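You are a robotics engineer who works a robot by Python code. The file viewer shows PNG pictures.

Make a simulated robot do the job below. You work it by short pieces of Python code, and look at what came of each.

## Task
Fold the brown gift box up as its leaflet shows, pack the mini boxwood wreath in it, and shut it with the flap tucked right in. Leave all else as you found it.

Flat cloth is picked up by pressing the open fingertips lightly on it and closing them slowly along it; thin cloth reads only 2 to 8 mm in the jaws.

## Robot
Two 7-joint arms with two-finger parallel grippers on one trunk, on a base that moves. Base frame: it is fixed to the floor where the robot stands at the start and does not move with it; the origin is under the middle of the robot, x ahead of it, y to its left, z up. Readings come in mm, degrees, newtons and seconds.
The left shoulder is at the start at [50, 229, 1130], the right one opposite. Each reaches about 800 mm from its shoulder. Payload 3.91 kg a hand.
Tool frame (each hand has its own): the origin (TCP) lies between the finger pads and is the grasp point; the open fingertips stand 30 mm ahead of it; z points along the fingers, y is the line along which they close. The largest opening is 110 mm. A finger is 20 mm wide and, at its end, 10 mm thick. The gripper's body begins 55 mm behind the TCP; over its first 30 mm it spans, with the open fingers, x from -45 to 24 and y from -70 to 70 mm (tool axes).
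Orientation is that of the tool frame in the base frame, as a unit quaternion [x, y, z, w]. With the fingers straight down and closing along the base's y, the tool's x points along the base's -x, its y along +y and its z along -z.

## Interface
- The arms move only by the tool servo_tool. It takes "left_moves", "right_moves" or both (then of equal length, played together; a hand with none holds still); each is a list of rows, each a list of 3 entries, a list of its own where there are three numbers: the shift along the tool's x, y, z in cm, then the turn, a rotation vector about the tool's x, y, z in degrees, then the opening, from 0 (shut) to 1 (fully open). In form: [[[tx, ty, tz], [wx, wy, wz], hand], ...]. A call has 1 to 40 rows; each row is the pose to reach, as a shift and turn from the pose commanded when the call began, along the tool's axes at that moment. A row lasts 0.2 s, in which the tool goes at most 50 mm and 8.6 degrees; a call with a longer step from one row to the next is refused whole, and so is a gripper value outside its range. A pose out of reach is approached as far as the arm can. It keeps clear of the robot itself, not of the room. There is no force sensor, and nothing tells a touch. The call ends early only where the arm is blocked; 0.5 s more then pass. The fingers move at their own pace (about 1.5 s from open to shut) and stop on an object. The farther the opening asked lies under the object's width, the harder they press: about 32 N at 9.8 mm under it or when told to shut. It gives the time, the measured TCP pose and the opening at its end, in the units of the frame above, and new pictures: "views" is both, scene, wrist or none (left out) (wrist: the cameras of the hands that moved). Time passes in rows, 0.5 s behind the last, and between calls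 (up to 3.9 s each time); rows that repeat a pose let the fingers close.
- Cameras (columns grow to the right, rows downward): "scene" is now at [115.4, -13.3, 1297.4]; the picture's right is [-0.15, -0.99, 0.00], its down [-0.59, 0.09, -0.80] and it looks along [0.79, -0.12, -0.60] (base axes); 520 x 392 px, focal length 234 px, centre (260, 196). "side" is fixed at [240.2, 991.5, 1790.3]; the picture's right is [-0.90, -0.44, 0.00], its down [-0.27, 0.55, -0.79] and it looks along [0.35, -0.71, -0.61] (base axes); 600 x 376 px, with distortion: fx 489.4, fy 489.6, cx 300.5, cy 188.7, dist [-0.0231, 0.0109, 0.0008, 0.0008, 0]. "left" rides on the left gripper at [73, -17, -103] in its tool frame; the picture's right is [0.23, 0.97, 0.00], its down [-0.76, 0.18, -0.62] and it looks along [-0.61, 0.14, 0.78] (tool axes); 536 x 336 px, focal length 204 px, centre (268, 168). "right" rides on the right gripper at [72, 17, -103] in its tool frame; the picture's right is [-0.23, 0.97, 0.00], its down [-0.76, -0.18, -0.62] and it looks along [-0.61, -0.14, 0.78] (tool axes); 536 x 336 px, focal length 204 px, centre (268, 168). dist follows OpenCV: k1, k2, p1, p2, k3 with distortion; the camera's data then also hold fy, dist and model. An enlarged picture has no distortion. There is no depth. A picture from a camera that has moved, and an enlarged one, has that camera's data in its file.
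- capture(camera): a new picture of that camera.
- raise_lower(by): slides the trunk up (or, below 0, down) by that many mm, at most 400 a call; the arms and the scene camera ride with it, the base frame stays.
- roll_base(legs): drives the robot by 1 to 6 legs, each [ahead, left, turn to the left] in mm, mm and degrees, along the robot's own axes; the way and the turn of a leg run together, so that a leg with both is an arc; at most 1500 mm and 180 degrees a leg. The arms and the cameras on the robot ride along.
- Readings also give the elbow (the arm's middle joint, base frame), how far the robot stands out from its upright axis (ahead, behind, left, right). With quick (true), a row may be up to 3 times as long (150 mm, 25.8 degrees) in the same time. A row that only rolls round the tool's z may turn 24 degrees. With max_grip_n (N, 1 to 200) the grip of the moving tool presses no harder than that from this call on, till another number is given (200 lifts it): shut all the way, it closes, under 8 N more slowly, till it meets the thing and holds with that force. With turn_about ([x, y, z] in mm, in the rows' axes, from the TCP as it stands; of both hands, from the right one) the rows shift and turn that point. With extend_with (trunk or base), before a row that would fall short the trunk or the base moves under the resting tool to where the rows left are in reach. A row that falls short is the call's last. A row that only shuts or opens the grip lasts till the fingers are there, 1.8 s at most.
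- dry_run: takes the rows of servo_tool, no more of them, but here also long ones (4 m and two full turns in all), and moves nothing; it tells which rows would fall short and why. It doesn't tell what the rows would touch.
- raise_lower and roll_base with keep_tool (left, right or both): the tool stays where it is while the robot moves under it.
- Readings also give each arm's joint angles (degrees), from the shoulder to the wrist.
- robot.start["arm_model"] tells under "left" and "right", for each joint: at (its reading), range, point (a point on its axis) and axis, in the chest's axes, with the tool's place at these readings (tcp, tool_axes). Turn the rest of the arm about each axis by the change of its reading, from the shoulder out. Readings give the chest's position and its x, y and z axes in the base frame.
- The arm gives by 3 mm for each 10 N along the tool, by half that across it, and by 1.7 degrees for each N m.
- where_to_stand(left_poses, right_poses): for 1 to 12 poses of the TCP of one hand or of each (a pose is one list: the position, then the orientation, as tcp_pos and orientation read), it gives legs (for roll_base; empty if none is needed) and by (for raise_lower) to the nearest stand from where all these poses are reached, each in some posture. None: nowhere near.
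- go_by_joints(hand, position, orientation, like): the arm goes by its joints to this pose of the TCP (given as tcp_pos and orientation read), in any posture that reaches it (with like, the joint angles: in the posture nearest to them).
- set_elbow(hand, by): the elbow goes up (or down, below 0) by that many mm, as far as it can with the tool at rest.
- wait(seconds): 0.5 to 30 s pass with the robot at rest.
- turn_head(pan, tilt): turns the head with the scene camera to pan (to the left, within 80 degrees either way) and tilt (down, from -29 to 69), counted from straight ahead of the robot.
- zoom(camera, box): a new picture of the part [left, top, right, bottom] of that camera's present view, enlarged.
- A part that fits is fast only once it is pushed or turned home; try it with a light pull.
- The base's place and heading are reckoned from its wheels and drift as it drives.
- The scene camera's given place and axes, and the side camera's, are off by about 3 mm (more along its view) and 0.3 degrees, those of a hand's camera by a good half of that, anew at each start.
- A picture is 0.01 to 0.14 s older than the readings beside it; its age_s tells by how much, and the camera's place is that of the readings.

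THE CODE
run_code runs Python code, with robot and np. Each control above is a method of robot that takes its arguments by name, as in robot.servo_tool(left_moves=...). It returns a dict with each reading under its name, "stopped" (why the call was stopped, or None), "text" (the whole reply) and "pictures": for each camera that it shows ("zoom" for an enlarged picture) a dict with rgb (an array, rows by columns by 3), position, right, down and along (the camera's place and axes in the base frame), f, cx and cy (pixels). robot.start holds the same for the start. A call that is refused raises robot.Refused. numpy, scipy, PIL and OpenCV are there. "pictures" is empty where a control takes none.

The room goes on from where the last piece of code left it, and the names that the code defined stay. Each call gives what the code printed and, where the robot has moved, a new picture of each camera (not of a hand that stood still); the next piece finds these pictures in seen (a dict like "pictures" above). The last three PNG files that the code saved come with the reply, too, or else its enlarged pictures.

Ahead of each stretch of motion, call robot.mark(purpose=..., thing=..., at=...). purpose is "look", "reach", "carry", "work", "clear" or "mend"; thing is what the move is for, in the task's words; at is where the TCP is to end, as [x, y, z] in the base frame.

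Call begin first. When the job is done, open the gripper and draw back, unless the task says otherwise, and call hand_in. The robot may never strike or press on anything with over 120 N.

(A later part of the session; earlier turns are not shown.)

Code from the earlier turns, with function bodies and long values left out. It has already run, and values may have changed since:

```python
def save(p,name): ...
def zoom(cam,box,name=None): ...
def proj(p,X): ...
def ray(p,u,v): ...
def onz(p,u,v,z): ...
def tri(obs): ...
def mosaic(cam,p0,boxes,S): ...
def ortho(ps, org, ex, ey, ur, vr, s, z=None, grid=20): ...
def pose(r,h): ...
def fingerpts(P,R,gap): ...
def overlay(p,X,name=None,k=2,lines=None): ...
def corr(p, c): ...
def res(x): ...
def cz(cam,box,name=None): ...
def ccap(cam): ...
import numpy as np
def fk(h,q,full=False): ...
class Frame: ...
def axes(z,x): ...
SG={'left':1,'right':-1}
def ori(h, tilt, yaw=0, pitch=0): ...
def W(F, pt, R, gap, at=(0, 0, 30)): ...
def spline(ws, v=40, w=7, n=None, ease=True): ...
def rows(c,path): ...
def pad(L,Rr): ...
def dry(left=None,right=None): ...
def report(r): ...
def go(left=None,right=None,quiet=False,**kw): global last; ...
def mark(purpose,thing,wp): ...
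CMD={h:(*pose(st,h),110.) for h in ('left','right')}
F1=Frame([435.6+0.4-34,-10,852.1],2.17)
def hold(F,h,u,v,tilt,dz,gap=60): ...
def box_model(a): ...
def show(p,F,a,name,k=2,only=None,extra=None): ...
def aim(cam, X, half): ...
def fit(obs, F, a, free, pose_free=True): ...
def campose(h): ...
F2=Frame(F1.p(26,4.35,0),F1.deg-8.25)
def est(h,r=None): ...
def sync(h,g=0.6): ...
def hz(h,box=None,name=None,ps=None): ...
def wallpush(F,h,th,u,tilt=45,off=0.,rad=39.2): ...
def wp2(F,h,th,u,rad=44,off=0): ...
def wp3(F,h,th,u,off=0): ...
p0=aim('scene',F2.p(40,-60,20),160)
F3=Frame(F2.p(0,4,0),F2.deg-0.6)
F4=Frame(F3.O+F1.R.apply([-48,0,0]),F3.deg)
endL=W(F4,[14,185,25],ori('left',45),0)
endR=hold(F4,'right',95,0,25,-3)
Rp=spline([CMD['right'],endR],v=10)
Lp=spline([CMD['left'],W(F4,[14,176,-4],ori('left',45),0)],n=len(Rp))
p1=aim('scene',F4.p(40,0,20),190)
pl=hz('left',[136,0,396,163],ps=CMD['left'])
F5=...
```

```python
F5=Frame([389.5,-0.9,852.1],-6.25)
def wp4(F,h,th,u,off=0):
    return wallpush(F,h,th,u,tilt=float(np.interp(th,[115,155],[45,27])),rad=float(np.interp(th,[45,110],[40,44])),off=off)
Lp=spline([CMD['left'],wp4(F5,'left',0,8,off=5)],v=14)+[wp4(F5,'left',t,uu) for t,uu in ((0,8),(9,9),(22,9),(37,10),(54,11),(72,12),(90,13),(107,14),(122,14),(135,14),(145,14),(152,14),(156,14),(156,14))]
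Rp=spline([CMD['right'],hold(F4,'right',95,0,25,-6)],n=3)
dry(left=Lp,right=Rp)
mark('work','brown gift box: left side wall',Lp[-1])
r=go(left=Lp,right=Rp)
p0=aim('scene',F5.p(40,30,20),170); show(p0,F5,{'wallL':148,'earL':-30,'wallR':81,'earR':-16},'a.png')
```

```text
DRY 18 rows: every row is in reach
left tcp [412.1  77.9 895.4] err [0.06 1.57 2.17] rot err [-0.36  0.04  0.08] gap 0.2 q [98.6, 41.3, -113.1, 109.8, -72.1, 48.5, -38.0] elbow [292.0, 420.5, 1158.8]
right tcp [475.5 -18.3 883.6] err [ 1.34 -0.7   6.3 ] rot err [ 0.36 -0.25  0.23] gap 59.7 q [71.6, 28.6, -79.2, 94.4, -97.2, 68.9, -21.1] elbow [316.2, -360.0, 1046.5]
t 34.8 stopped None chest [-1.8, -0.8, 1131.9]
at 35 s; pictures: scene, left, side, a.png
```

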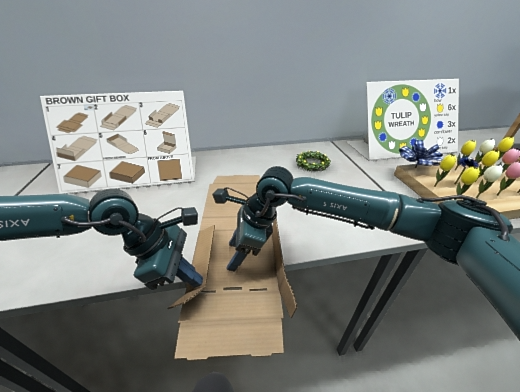

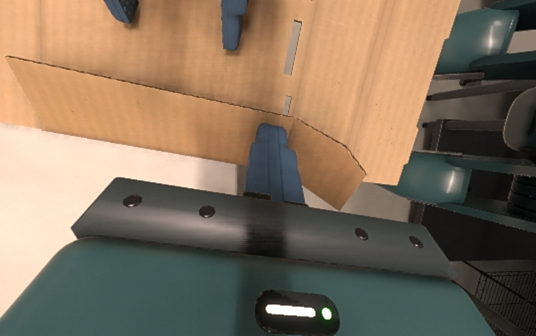

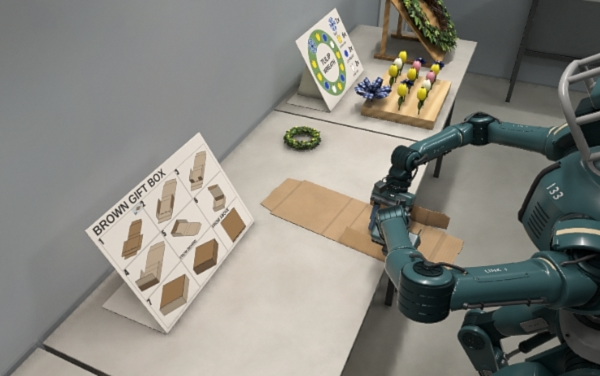

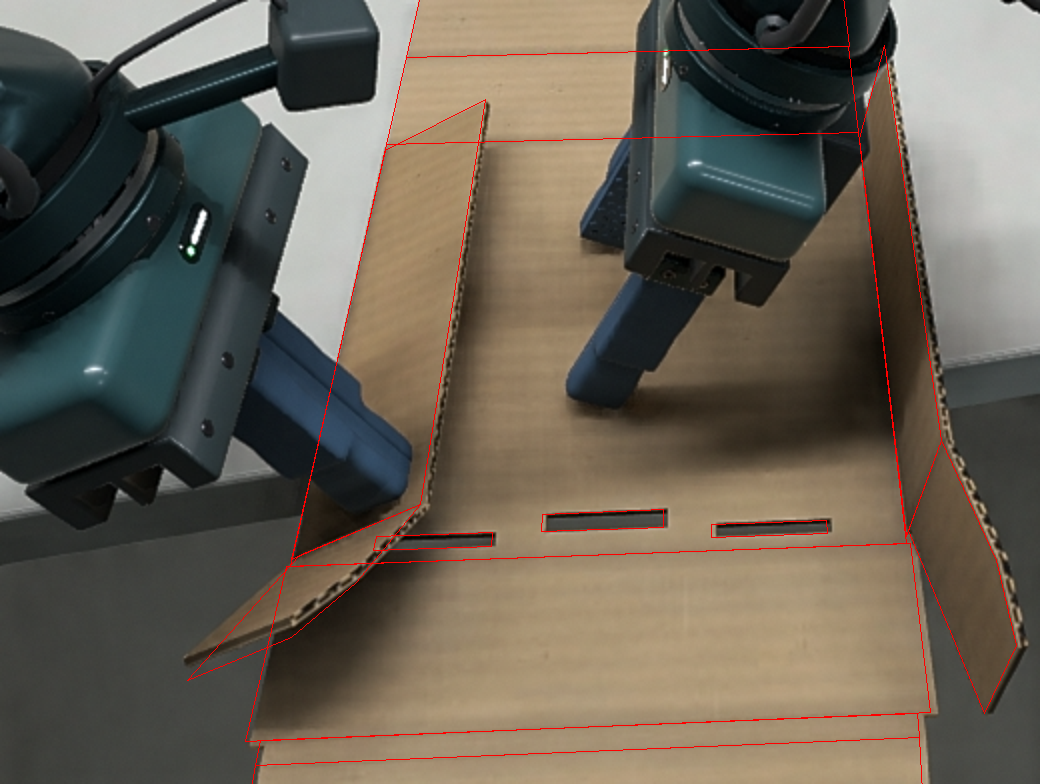

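```python
lib4=r'''
def hull(gap=0,which=(-1,1)):
    pts=[]
    for s in which:
        for x in (-9.5,9.5):
            for z,ys in ((30,(0,6.5)),(27,(0,9.3)),(20,(0,9.7)),(12,(0,10)),(9,(0,14.3)),(0,(0,14.3)),(-10,(0,14.3)),(-20,(0,14.3)),(-35,(0,14.3))):
                for y in ys: pts.append((x,s*(gap/2+y),z))
    return np.array(pts,float)
def earpush(F,h,wall,eps,tilt,pitch,rho=42,hgt=19,off=0.):
    s=SG[h]; t=np.radians(wall); e=np.radians(eps)
    up=np.array([0,s*np.cos(t),np.sin(t)]); out=np.array([0,s*np.sin(t),-np.cos(t)]); fw=np.array([-1.,0,0])
    d=fw*np.cos(e)-out*np.sin(e); n=out*np.cos(e)+fw*np.sin(e)
    R=ori(h,tilt,0,pitch); Hh=R.apply(hull()-[0,0,30]); Hh=Hh[(Hh@up+hgt)<52]
    c=np.array([0,s*96.5,-1])+up*hgt+d*rho+n*(1+off-(Hh@n).min())
    return W(F,c,R,0)
def earpath(F,h,wall,es,**k):
    return [earpush(F,h,wall,e,np.interp(e,[-20,150],[30,10]),np.interp(e,[-20,150],[3,22]),**k) for e in es]
'''
exec(lib4)
fit([(p0,'wallL',2,488/2,103/2),(p0,'wallL',1,427/2,507/2),(p0,'earL',2,293/2,623/2),(p0,'earL',1,186/2,662/2),(p0,'slotM',1,668/2,510/2),(p0,'slotR',2,831/2,519/2),(p0,'front',1,937/2,713/2),(p0,'front',2,249/2,742/2)],F5,{'wallL':148,'earL':-30},['wallL','earL'])
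Lp=[wp4(F5,'left',t,14) for t in (148,132,113,94,78)]
e0=earpath(F5,'left',82,[-20],off=9)[0]
Lp+=spline([Lp[-1],W(F5,[-2,128,30],ori('left',40),0),e0],v=16,ease=False,n=4)
dry(left=Lp+earpath(F5,'left',82,range(-20,160,15)))
mark('reach','brown gift box: left ear',Lp[-1])
r=go(left=Lp)
p1=aim('scene',F5.p(20,30,20),170); show(p1,F5,{'wallL':82,'earL':-18,'wallR':81,'earR':-16},'a.png')
```

```text
fit O [389.21  -2.13 852.1 ] deg -6.02 {'wallL': np.float64(149.7), 'earL': np.float64(-35.4)} res mm [0.55 0.29 0.31 0.39 0.16 0.35 0.54 0.58]
DRY 21 rows: every row is in reach
left tcp [371.5 149.3 891. ] err [-0.45 -0.08 -0.18] rot err [-0.32 -0.08  0.02] gap 0.2 q [95.3, 60.2, -112.0, 121.1, -77.3, 48.5, -45.4] elbow [220.5, 488.7, 1143.7]
right tcp [475.6 -18.1 883.6] err [ 1.44 -0.5   6.3 ] rot err [ 0.5  -0.24  0.16] gap 59.7 q [71.4, 28.6, -79.3, 94.4, -97.3, 68.8, -21.0] elbow [316.6, -358.5, 1047.6]
t 38.8 stopped None chest [-0.7, -0.6, 1132.2]
at 39 s; pictures: scene, left, side, a.png
```

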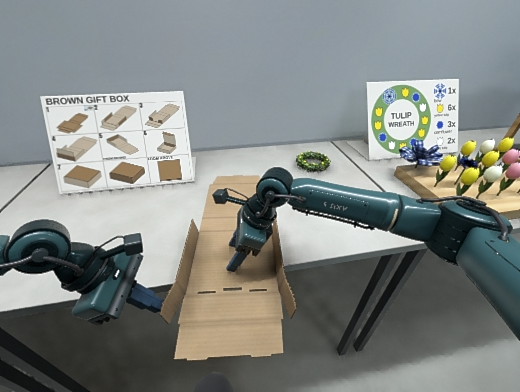

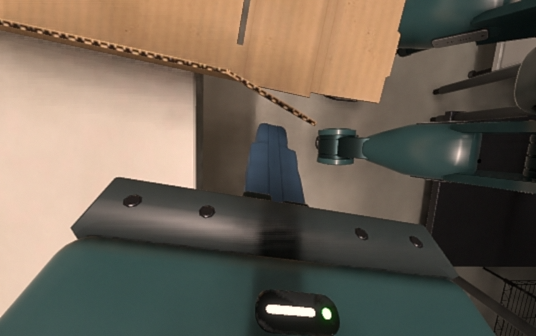

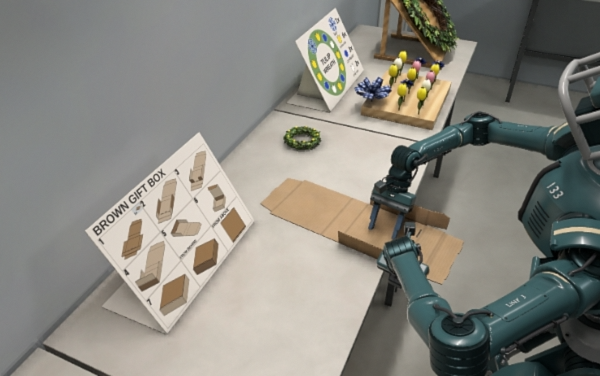

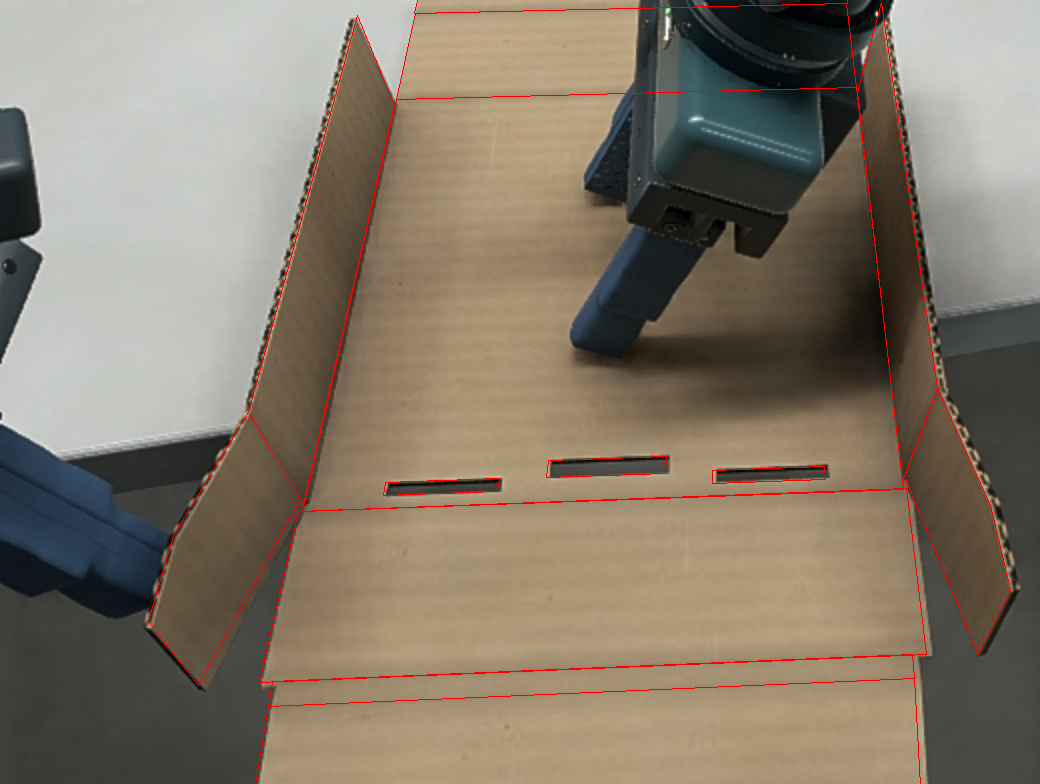

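```python
F5=Frame([389.4,-1.5,852.1],-6.2)
Lp=earpath(F5,'left',83,[-18,-2,16,36,56,76])+earpath(F5,'left',80,[95,113,129,142,150,153])
mark('work','brown gift box: left ear',Lp[-1])
r=go(left=Lp)
p0=aim('scene',F5.p(20,30,20),170); show(p0,F5,{'wallL':78,'earL':150,'wallR':81,'earR':-16},'a.png')
pl=hz('left',[136,30,396,193]); show(pl,F5,{'wallL':78,'earL':150},'b.png')
```

```text
left tcp [416.5  71.4 903.8] err [-1.51  0.42  1.33] rot err [-0.42  0.24 -0.17] gap 0.2 q [103.3, 34.8, -115.2, 122.4, -112.8, 56.4, -2.4] elbow [309.4, 390.0, 1182.8]
right tcp [475.6 -17.9 883.6] err [ 1.44 -0.3   6.3 ] rot err [ 0.44 -0.3   0.06] gap 59.7 q [71.7, 28.6, -79.1, 94.6, -97.2, 69.0, -20.8] elbow [317.9, -361.3, 1044.7]
t 41.5 stopped None chest [-0.7, -0.9, 1129.1]
at 42 s; pictures: scene, left, side, a.png, b.png
```

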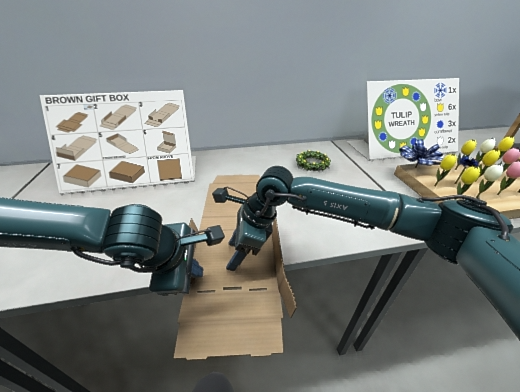

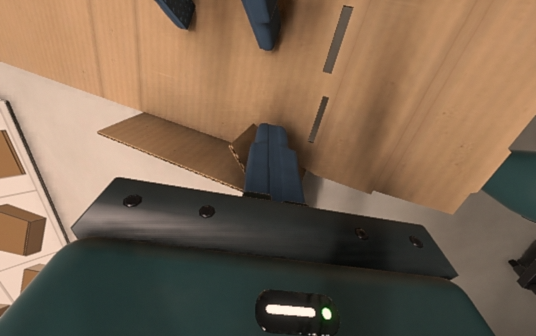

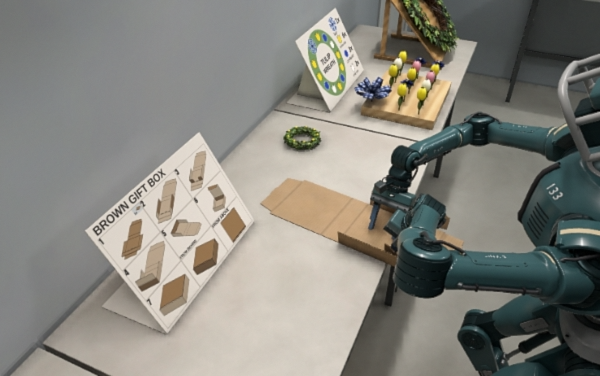

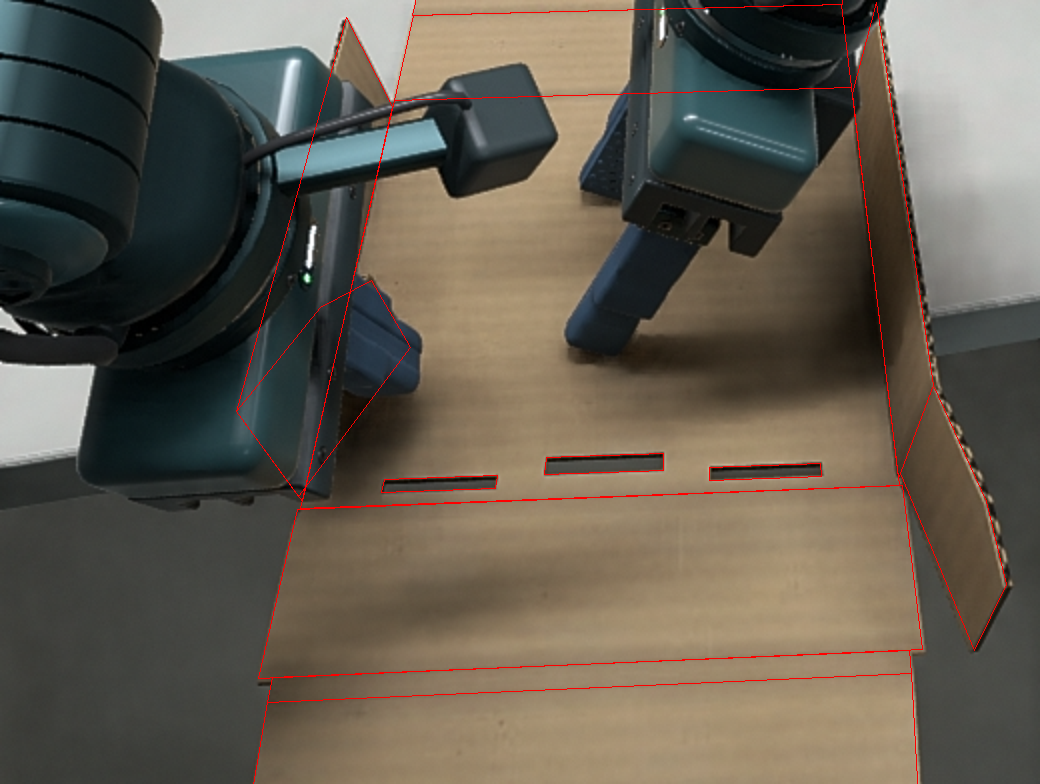

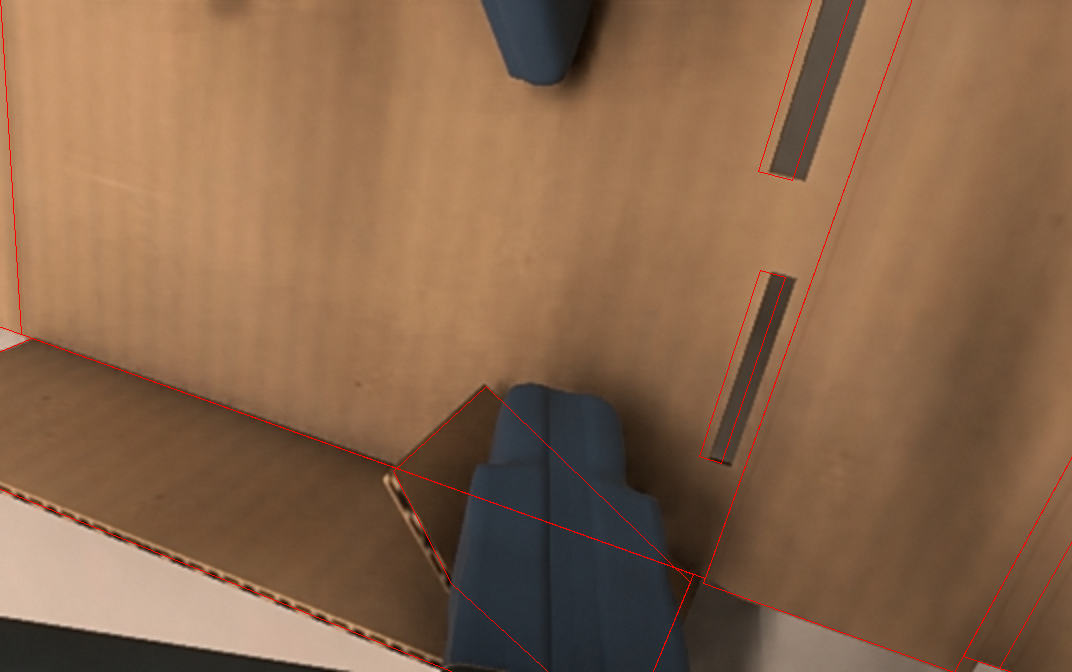

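```python
Lp=earpath(F5,'left',80,[157,160,160])
mark('work','brown gift box: left ear',Lp[-1])
go(left=Lp,quiet=True)
Lp=[earpush(F5,'left',81,e,t,p,hgt=hh) for e,t,p,hh in ((150,10,22,19),(130,12,19,21),(108,14,15,25),(88,17,11,31),(72,19,8,40),(68,20,6,52))]
mark('clear','brown gift box: left ear',Lp[-1])
r=go(left=Lp)
p0=aim('scene',F5.p(20,30,20),170); show(p0,F5,{'wallL':81,'earL':85,'wallR':81,'earR':-16},'a.png')
pl=hz('left',[136,30,396,193]); show(pl,F5,{'wallL':81,'earL':85},'b.png')
```

```text
left tcp [374.8  78.9 937.1] err [-0.88  0.59  0.74] rot err [-0.18  0.08  0.15] gap 0.2 q [104.6, 43.1, -109.6, 123.2, -85.0, 55.3, -19.8] elbow [282.4, 427.6, 1183.3]
right tcp [475.9 -17.7 883.8] err [ 1.74 -0.1   6.5 ] rot err [ 0.68 -0.24  0.08] gap 59.7 q [71.5, 28.6, -79.2, 94.5, -97.3, 68.8, -20.8] elbow [318.2, -361.1, 1045.7]
t 44.3 stopped None chest [-0.9, 0.6, 1131.2]
at 44 s; pictures: scene, left, side, a.png, b.png
```

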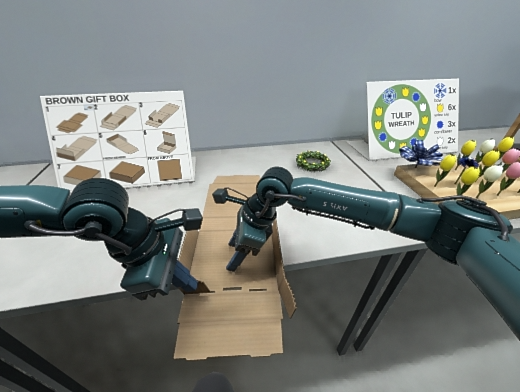

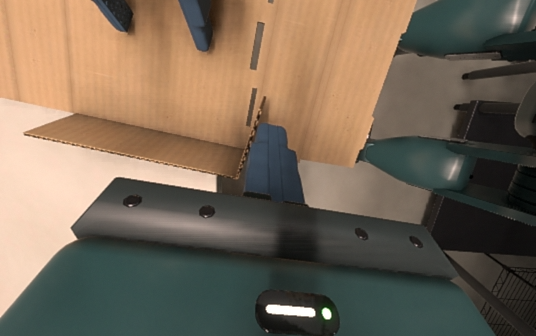

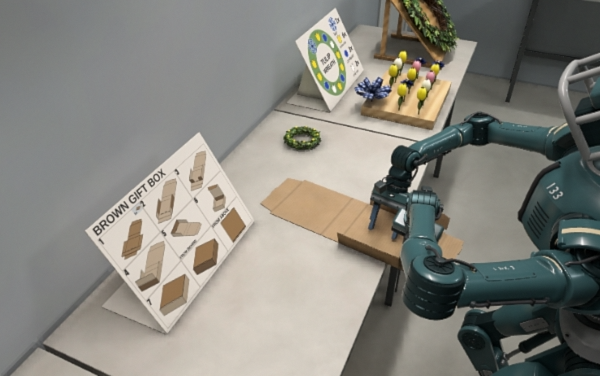

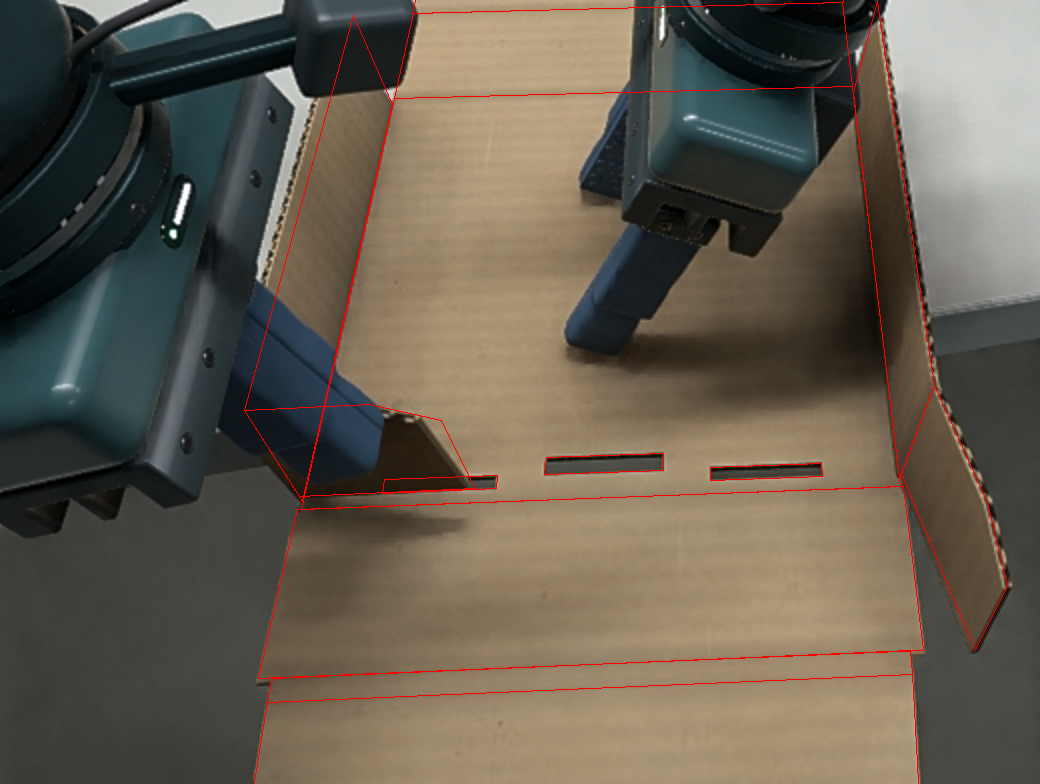

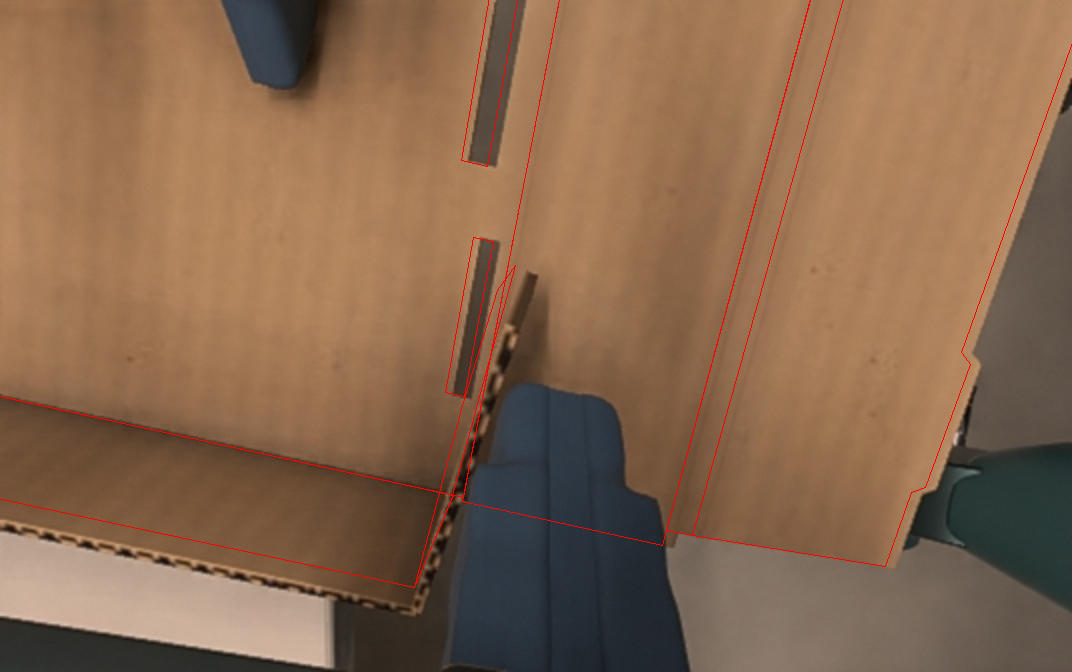

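```python
_,A=fit([(pl,'earL',1,533/2,273/2),(pl,'earL',2,509/2,325/2),(pl,'earL',4,417/2,611/2),(p0,'earL',1,469/2,487/2),(p0,'earL',2,418/2,419/2)],F5,{'wallL':75,'earL':82,'wallR':81,'earR':-16},['wallL','earL'],pose_free=False)
lib5=r'''
def handpts(wp,h):
    P,R,g=wp; pts=[hull(g)]
    def box(x,y,z,st=12):
        gr=np.meshgrid(*[np.linspace(a,b,max(2,int((b-a)/st)+2)) for a,b in (x,y,z)]); return np.stack([a.ravel() for a in gr],1)
    pts.append(box((-20,22),(-max(57,g/2+15),max(57,g/2+15)),(-70,-50)))
    pts.append(box((-26,24),(-60,60),(-110,-70)))
    pts.append(box((-45,-24),(-30,30),(-115,-75)))
    pts.append(box((-36,36),(-36,36),(-225,-110),18))
    cy=-17 if h=='left' else 17
    pts.append(box((62,102),(cy-19,cy+19),(-135,-95)))
    return P+R.apply(np.vstack(pts))
from scipy.spatial import cKDTree
def clearance(L,Rr):
    L=L or [CMD['left']]; Rr=Rr or [CMD['right']]; L,Rr,n=pad(L,Rr)
    return np.round([cKDTree(handpts(a,'left')).query(handpts(b,'right'))[0].min() for a,b in zip(L,Rr)])
def eartop(F,h,wall,eps,rho,dz):
    s=SG[h]; t=np.radians(wall); e=np.radians(eps)
    up=np.array([0,s*np.cos(t),np.sin(t)]); out=np.array([0,s*np.sin(t),-np.cos(t)]); d=np.array([-1.,0,0])*np.cos(e)-out*np.sin(e)
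    return W(F,np.array([0,s*96.5,-1])+up*(51.2+dz)+d*rho,ori(h,25,0,3),0,at=(-9.5,0,30))
'''
exec(lib5)
sync('left',0.6)
La=spline([CMD['left'],W(F5,[-20,74,66],ori('left',23,0,5),0),eartop(F5,'left',74,81,24,6)],v=12,ease=False)+[eartop(F5,'left',w_,81,24,dz) for w_,dz in ((75,-0.5),(82,-1),(89,-1),(93,-1))]
endL=hold(F5,'left',114,5,25,-5)
Lb=spline([La[-1],eartop(F5,'left',88,81,24,14),W(F5,[45,62,72],ori('left',25),25),hold(F5,'left',108,15,25,40),hold(F5,'left',114,5,25,8),endL],v=[14,25,28,18,6])
endR=earpath(F5,'right',81,[-17],off=9)[0]
Rb=spline([CMD['right'],hold(F5,'right',84,-18,27,40,gap=50),W(F5,[45,-85,82],ori('right',32),25),W(F5,[-15,-140,68],ori('right',32,0,2),0),endR],v=[22,32,30,18],n=len(Lb))
print(clearance(La,None),clearance(Lb,Rb))
dry(left=La+Lb,right=[CMD['right']]*len(La)+Rb)
```

```text
fit O [389.4  -1.5 852.1] deg -6.2 {'wallL': np.float64(75.2), 'earL': np.float64(82.0)} res mm [1.62 0.53 1.25 0.96 0.7 ]
sync left [-1.08  0.53  1.39] [-0.18  0.08  0.15]
[67. 66. 61. 60. 55. 52. 50.] [ 54.  59.  34.  34.  59.  71. 100. 128. 138. 141. 139. 135.]
DRY 19 rows: every row is in reach
at 44 s; pictures: scene, side
```

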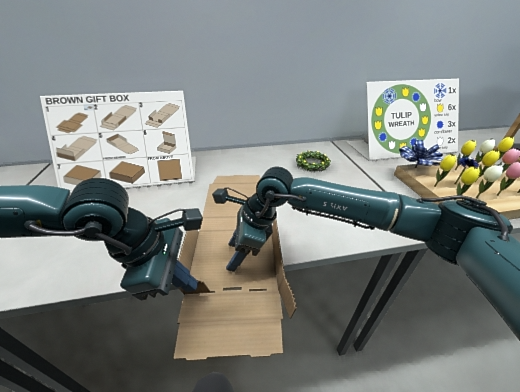

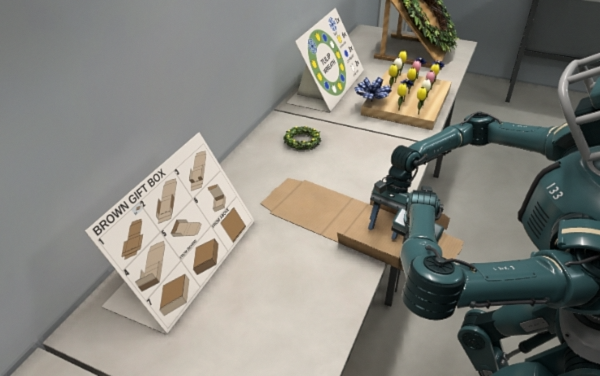

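```python
mark('work','brown gift box: left side wall',La[-1])
go(left=La)
p0=aim('scene',F5.p(20,30,20),170); show(p0,F5,{'wallL':91,'earL':82,'wallR':81,'earR':-16},'a.png')
mark('reach','brown gift box: right ear',endR)
r=go(left=Lb,right=Rb)
p1=aim('scene',F5.p(20,0,20),170); show(p1,F5,{'wallL':81,'earL':82,'wallR':81,'earR':-16},'b.png')
sync('right',0.6)
pr=hz('right',[140,0,400,163],ps=CMD['right']); show(pr,F5,{'wallR':81,'earR':-16},'c.png')
```

```text
left tcp [392.9  73.7 932.9] err [0.83 0.78 1.75] rot err [ 0.01 -0.25  0.19] gap 0.2 q [100.5, 43.3, -107.5, 117.3, -79.1, 53.6, -27.9] elbow [287.0, 428.3, 1167.5]
right tcp [475.8 -17.5 883.8] err [1.64 0.1  6.5 ] rot err [ 0.67 -0.39  0.04] gap 59.7 q [71.5, 28.6, -79.2, 94.5, -97.3, 68.7, -20.8] elbow [318.2, -361.1, 1045.7]
t 46.1 stopped None chest [-1.2, 0.9, 1131.3]
left tcp [503.7  -6.4 883.3] err [-0.01 -1.6   5.  ] rot err [-0.35  0.08 -0.29] gap 59.7 q [90.1, 19.6, -104.7, 79.2, -68.9, 56.3, -44.8] elbow [351.3, 313.4, 1131.7]
right tcp [ 338.6 -141.9  892.2] err [0.44 0.62 1.28] rot err [ 0.23 -0.23 -0.02] gap 0.0 q [59.1, 64.9, -73.6, 133.0, -100.8, 60.6, -20.2] elbow [180.2, -501.7, 1061.7]
t 49.5 stopped None chest [-0.8, 0.5, 1133.3]
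sync right [0.55 0.16 0.69] [ 0.23 -0.23 -0.02]
at 50 s; pictures: scene, right, left, side, a.png, b.png, c.png
```

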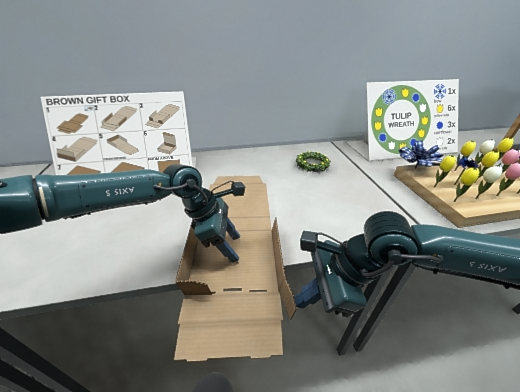

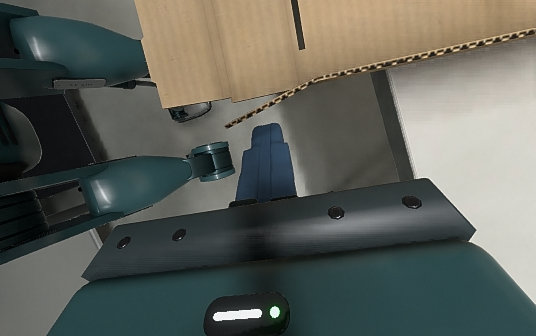

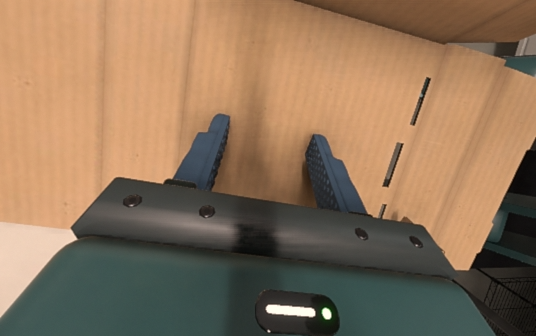

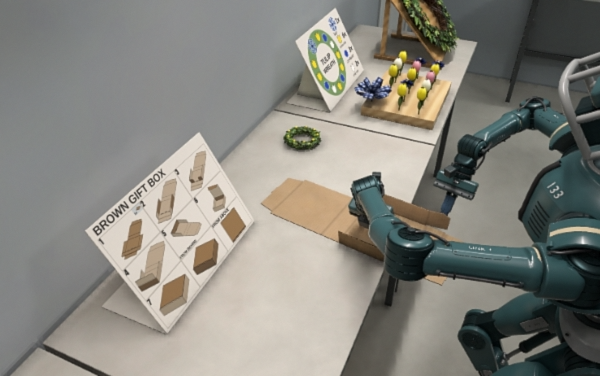

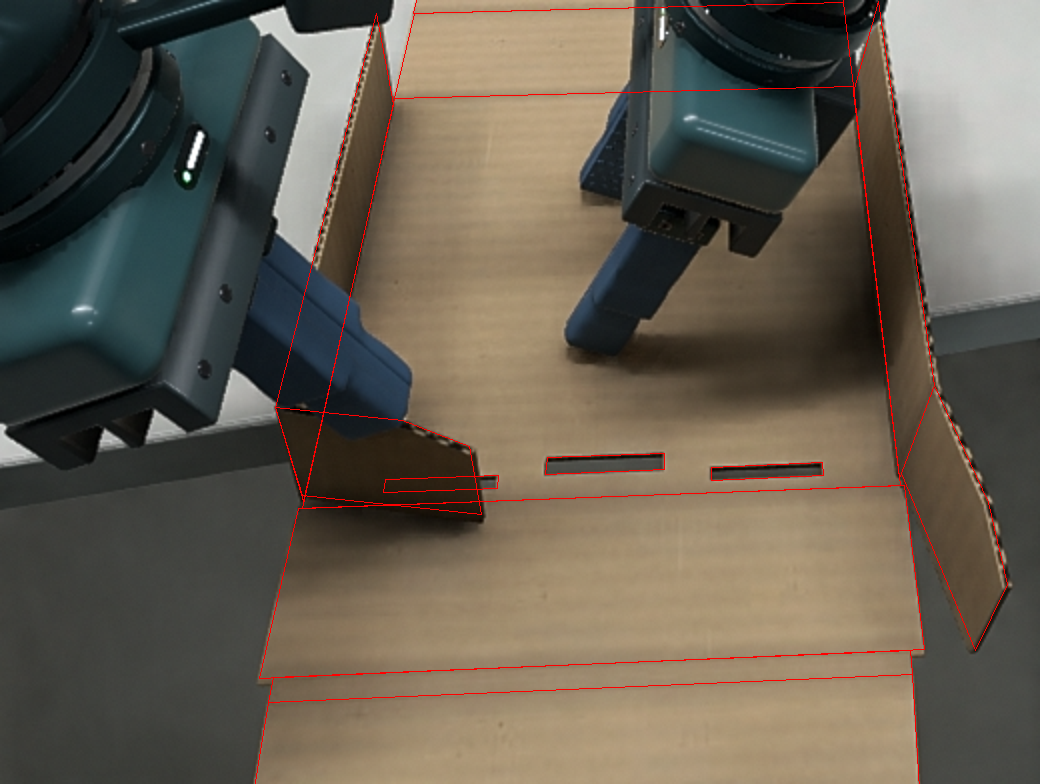

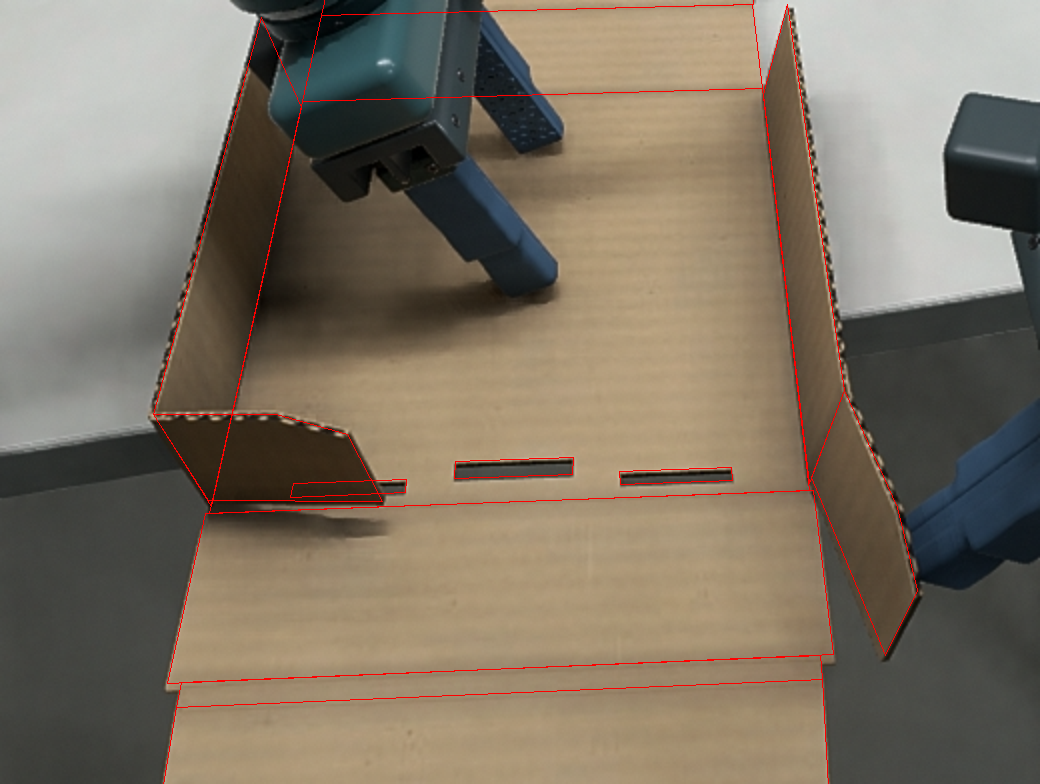

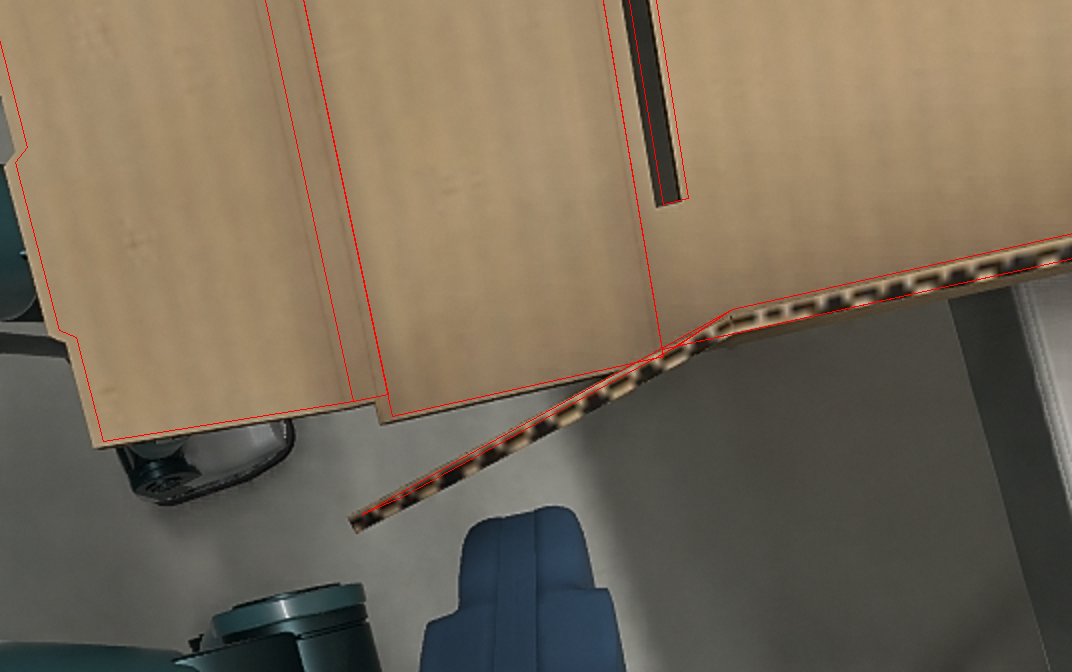

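```python
F5=Frame([388.8,-2.0,852.1],-6.2)
Ra=earpath(F5,'right',83,[-16,0,18,38,58,78])+earpath(F5,'right',80,[97,115,131,144,153,158,160,160])
Rb=[earpush(F5,'right',81,e,t,p,hgt=hh) for e,t,p,hh in ((150,10,22,19),(130,12,19,22),(108,14,15,28),(88,17,11,38),(74,20,7,52))]
Rb+=spline([Rb[-1],W(F5,[-19,-74,67],ori('right',23,0,5),0),eartop(F5,'right',74,82,24,6)],v=12,ease=False)
Rc=[eartop(F5,'right',w_,82,24,dz) for w_,dz in ((75,-0.5),(82,-1),(89,-1),(93,-1))]
print(clearance(None,Ra+Rb+Rc)); d=dry(right=Ra+Rb+Rc)
if 'every row is in reach' in d['text']:
    mark('work','brown gift box: right ear',Ra[-1])
    go(right=Ra)
    pr=hz('right',[140,30,400,193]); show(pr,F5,{'wallR':78,'earR':157},'a.png')
    mark('work','brown gift box: right side wall',Rb[-1])
    go(right=Rb)
    p1=aim('scene',F5.p(20,0,20),170); show(p1,F5,{'wallL':81,'earL':82,'wallR':75,'earR':82},'b.png')
    pr=hz('right',[140,30,400,193]); show(pr,F5,{'wallR':75,'earR':82},'c.png')
```

```text
[135. 139. 131. 120. 108.  92.  84.  74.  67.  61.  58.  58.  57.  57.
  59.  67.  78.  88.  88.  92.  91.  82.  81.  78.  75.  73.]
DRY 26 rows: every row is in reach
left tcp [503.9  -6.4 883.3] err [ 0.19 -1.6   5.  ] rot err [-0.35  0.08 -0.29] gap 59.7 q [90.1, 19.6, -104.6, 79.2, -68.9, 56.4, -44.8] elbow [349.5, 313.9, 1125.9]
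right tcp [404.9 -84.1 901.2] err [ 0.6  -0.33 -0.48] rot err [ 0.02  0.09 -0.21] gap 0.0 q [70.9, 38.5, -82.1, 126.1, -126.3, 85.7, 0.0] elbow [290.2, -406.8, 1050.7]
t 53.1 stopped None chest [-2.1, -0.8, 1132.6]
left tcp [504.   -6.4 883.3] err [ 0.29 -1.6   5.  ] rot err [-0.35  0.08 -0.29] gap 59.7 q [90.1, 19.6, -104.6, 79.2, -68.9, 56.4, -44.8] elbow [349.5, 313.9, 1125.9]
right tcp [374.1 -93.7 943.3] err [ 0.34  0.71 -0.5 ] rot err [-0.05  0.14 -0.  ] gap 0.0 q [67.6, 48.6, -68.5, 125.8, -97.6, 77.0, -11.0] elbow [257.4, -448.7, 1055.1]
t 55.2 stopped None chest [-2.1, -0.8, 1132.6]
at 55 s; pictures: scene, right, side, a.png, b.png, c.png
```

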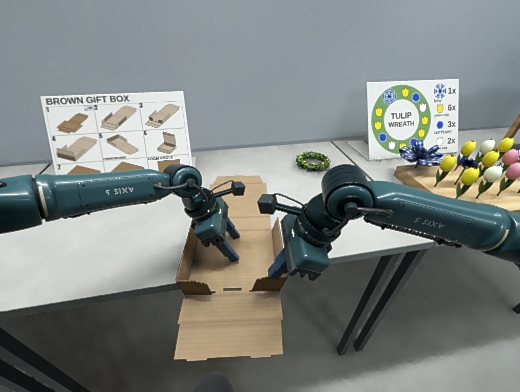

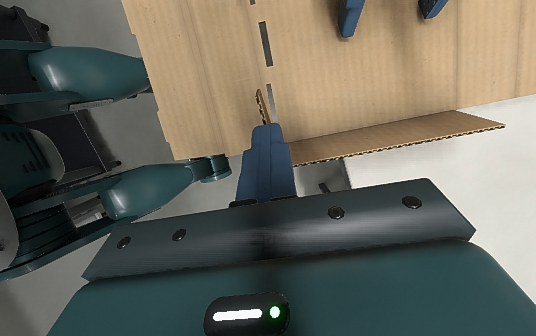

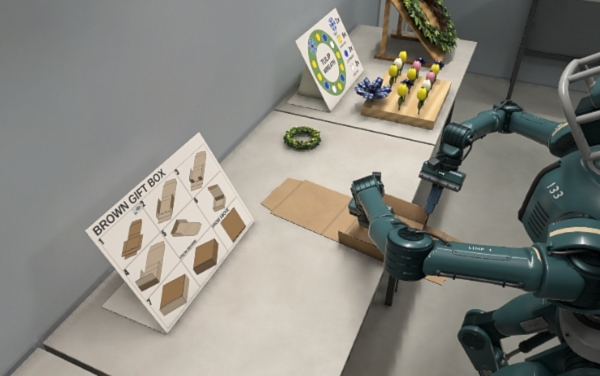

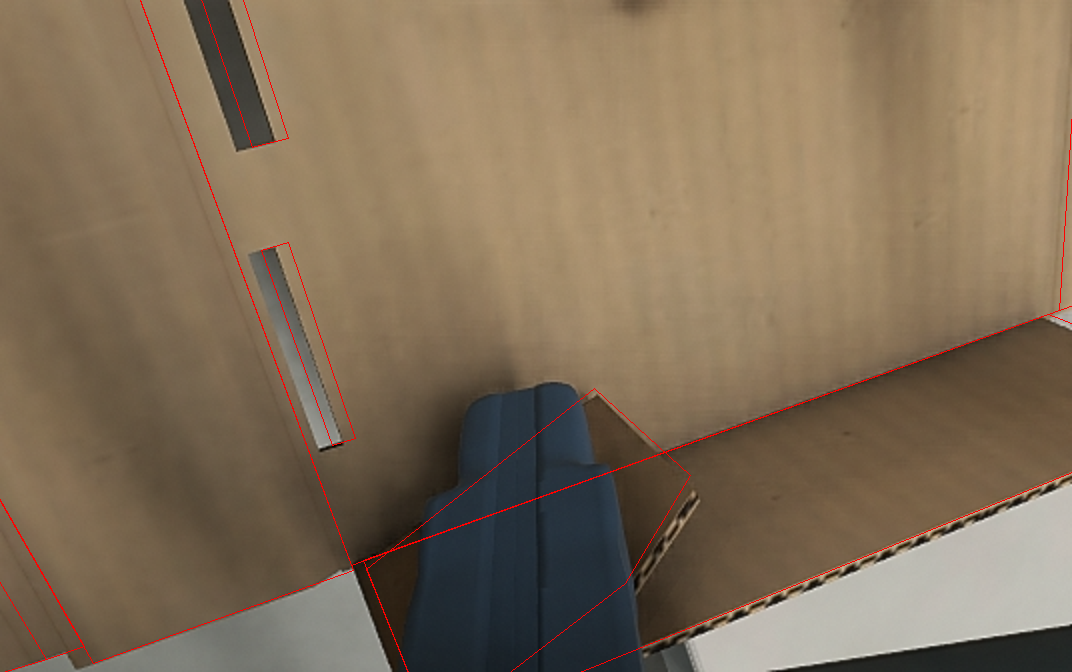

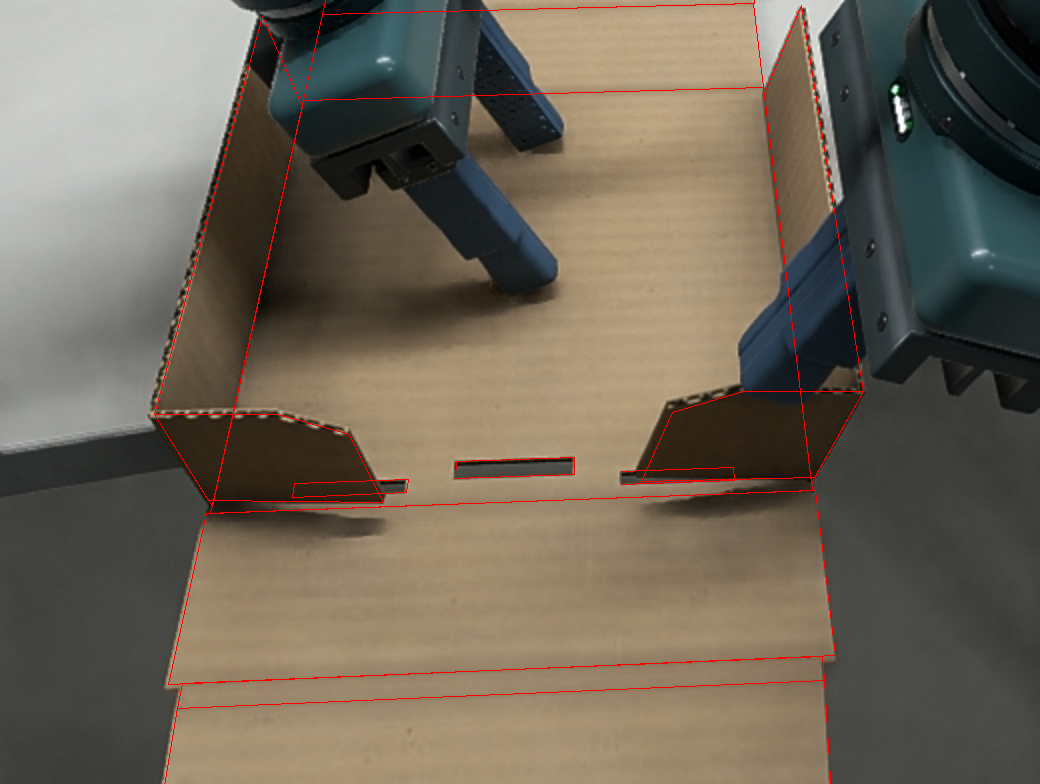

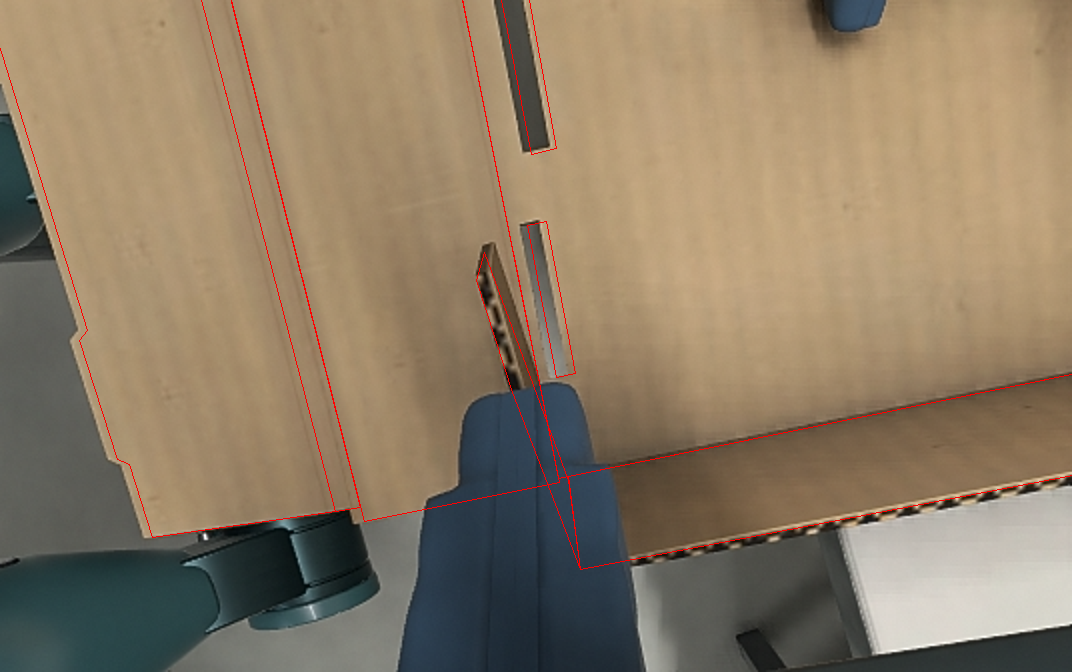

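```python
lib6=r'''
def dense_hull(gap=0):
    pts=[]
    for s in (-1,1):
        for x in (-9.5,9.5):
            for z in [30,28.5,27]+list(np.arange(25,-40,-2.)):
                t=np.interp(z,[-40,9,12,27,28.5,30],[14.3,14.3,10,9.3,8.3,6.5])
                pts+=[(x,s*gap/2,z),(x,s*(gap/2+t),z)]
    return np.array(pts,float)
def frontlift(F,th,tilt,pitch,gap=0,rN=30,v=-58,off=0.):
    # N finger's inner tip corner near radius rN on the outer front panel, hull tangent to its outer face
    t=np.radians(th); d=np.array([-np.cos(t),0,np.sin(t)]); n=np.array([-np.sin(t),0,-np.cos(t)])
    R=ori('right',tilt,0,pitch); at=np.array([-9.5,-gap/2,30])
    Hh=R.apply(dense_hull(gap)-at); Hh=Hh[Hh[:,1]+v>-97.7]
    c=np.array([-2.5,v,-1])+d*rN+n*(1+off-(Hh@n).min())
    return W(F,c,R,gap,at=at)
def rollgeo(T,rF=42,wN=23,th=90,split=.5):
    A=np.array([-2.5,-1]); dirn=lambda a:np.array([-np.cos(np.radians(a)),np.sin(np.radians(a))]); nrm=lambda a:np.array([-np.sin(np.radians(a)),-np.cos(np.radians(a))])
    B=A+52.8*dirn(th); C=B+6.9*dirn(th+T*split); Fp=C+rF*dirn(th+T)+nrm(th+T)
    N=A+(min(wN,Fp[1])+1)*dirn(th)+nrm(th)
    return N,Fp
def roll(F,T,tilt,gap=None,v=-58,sq=0,**k):
    N,Fp=rollgeo(T,**k); dd=Fp-N; p=np.degrees(np.arctan2(dd[1],dd[0])); g=np.linalg.norm(dd)
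    m=(N+Fp)/2
    return W(F,[m[0],v,m[1]],ori('right',tilt,0,p),g-sq if gap is None else gap,at=(-9.5,0,30))
def rtilt(T): return float(np.interp(T,[0,45,90,120,140,180],[76,67,52,40,33,30]))
'''
exec(lib6)
s0=frontlift(F5,0,70,25,rN=38,off=6)
Rd=spline([Rc[-1],eartop(F5,'right',86,82,24,13),W(F5,[-36,-112,55],ori('right',42,0,8),0),W(F5,[-46,-124,5],ori('right',60,0,18),0),W(F5,[-44,-100,-20],ori('right',68,0,23),0),s0],v=[14,28,28,22,20])
Re=[frontlift(F5,th,t,p,g,rN) for th,t,p,g,rN in ((0,70,27,0,38),(8,71,33,0,38),(18,72,40,0,37),(29,73,47,0,36),(40,74,54,0,34),(51,75,61,10,31),(61,76,68,23,29),(70,76,75,36,27),(77,76,81,49,26),(83,76,86,62,25),(87,76,89,74,24),(90,76,90,78,24),(90,76,90,78,24))]
Ts=[8,20,32,44,56,68,80,90,100,110,120,130,140,150,160,170,180]
Rf=[roll(F5,T,rtilt(T)) for T in Ts]
print([round(a[2]) for a in Rf]); print(F5.inv(Re[-1][0]),F5.inv(roll(F5,0,76)[0]))
allp=Rc+Rd+Re+Rf
print(len(Rd),clearance(None,allp))
print([round(np.degrees((b[1]*a[1].inv()).magnitude()),1) for a,b in zip(allp[:-1],allp[1:])])
d=dry(right=allp); print(d.keys())
```

```text
[78, 77, 76, 73, 71, 67, 63, 59, 55, 50, 45, 40, 35, 30, 23, 16, 9]
[-19.98 -84.81  62.  ] [-19.98 -84.81  61.85]
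13 [ 81.  78.  75.  73.  73.  75.  96. 130. 149. 156. 160. 160. 154. 144.
 137. 130. 127. 126. 128. 128. 125. 118. 115. 115. 111. 105. 100.  97.
  92.  92.  90.  84.  79.  75.  71.  65.  61.  60.  60.  59.  55.  53.
  52.  54.  58.  63.  69.]
[np.float64(0.0), np.float64(0.0), np.float64(0.0), np.float64(0.0), np.float64(0.0), np.float64(4.2), np.float64(8.1), np.float64(7.1), np.float64(6.5), np.float64(6.5), np.float64(6.0), np.float64(6.1), np.float64(3.6), np.float64(1.5), np.float64(0.9), np.float64(0.1), np.float64(2.0), np.float64(6.1), np.float64(7.1), np.float64(7.1), np.float64(7.1), np.float64(7.1), np.float64(7.1), np.float64(7.0), np.float64(6.0), np.float64(5.0), np.float64(3.0), np.float64(1.0), np.float64(0.0), np.float64(4.9), np.float64(7.4), np.float64(7.4), np.float64(7.5), np.float64(8.1), np.float64(8.3), np.float64(8.4), np.float64(7.2), np.float64(7.7), np.float64(7.9), np.float64(8.2), np.float64(8.4), np.float64(8.5), np.float64(0.8), np.float64(0.7), np.float64(0.8), np.float64(0.8)]
DRY 47 rows: every row is in reach
dict_keys(['stopped', 'text', 'every row is in reach', 'pictures'])
at 55 s; pictures: scene, side
```

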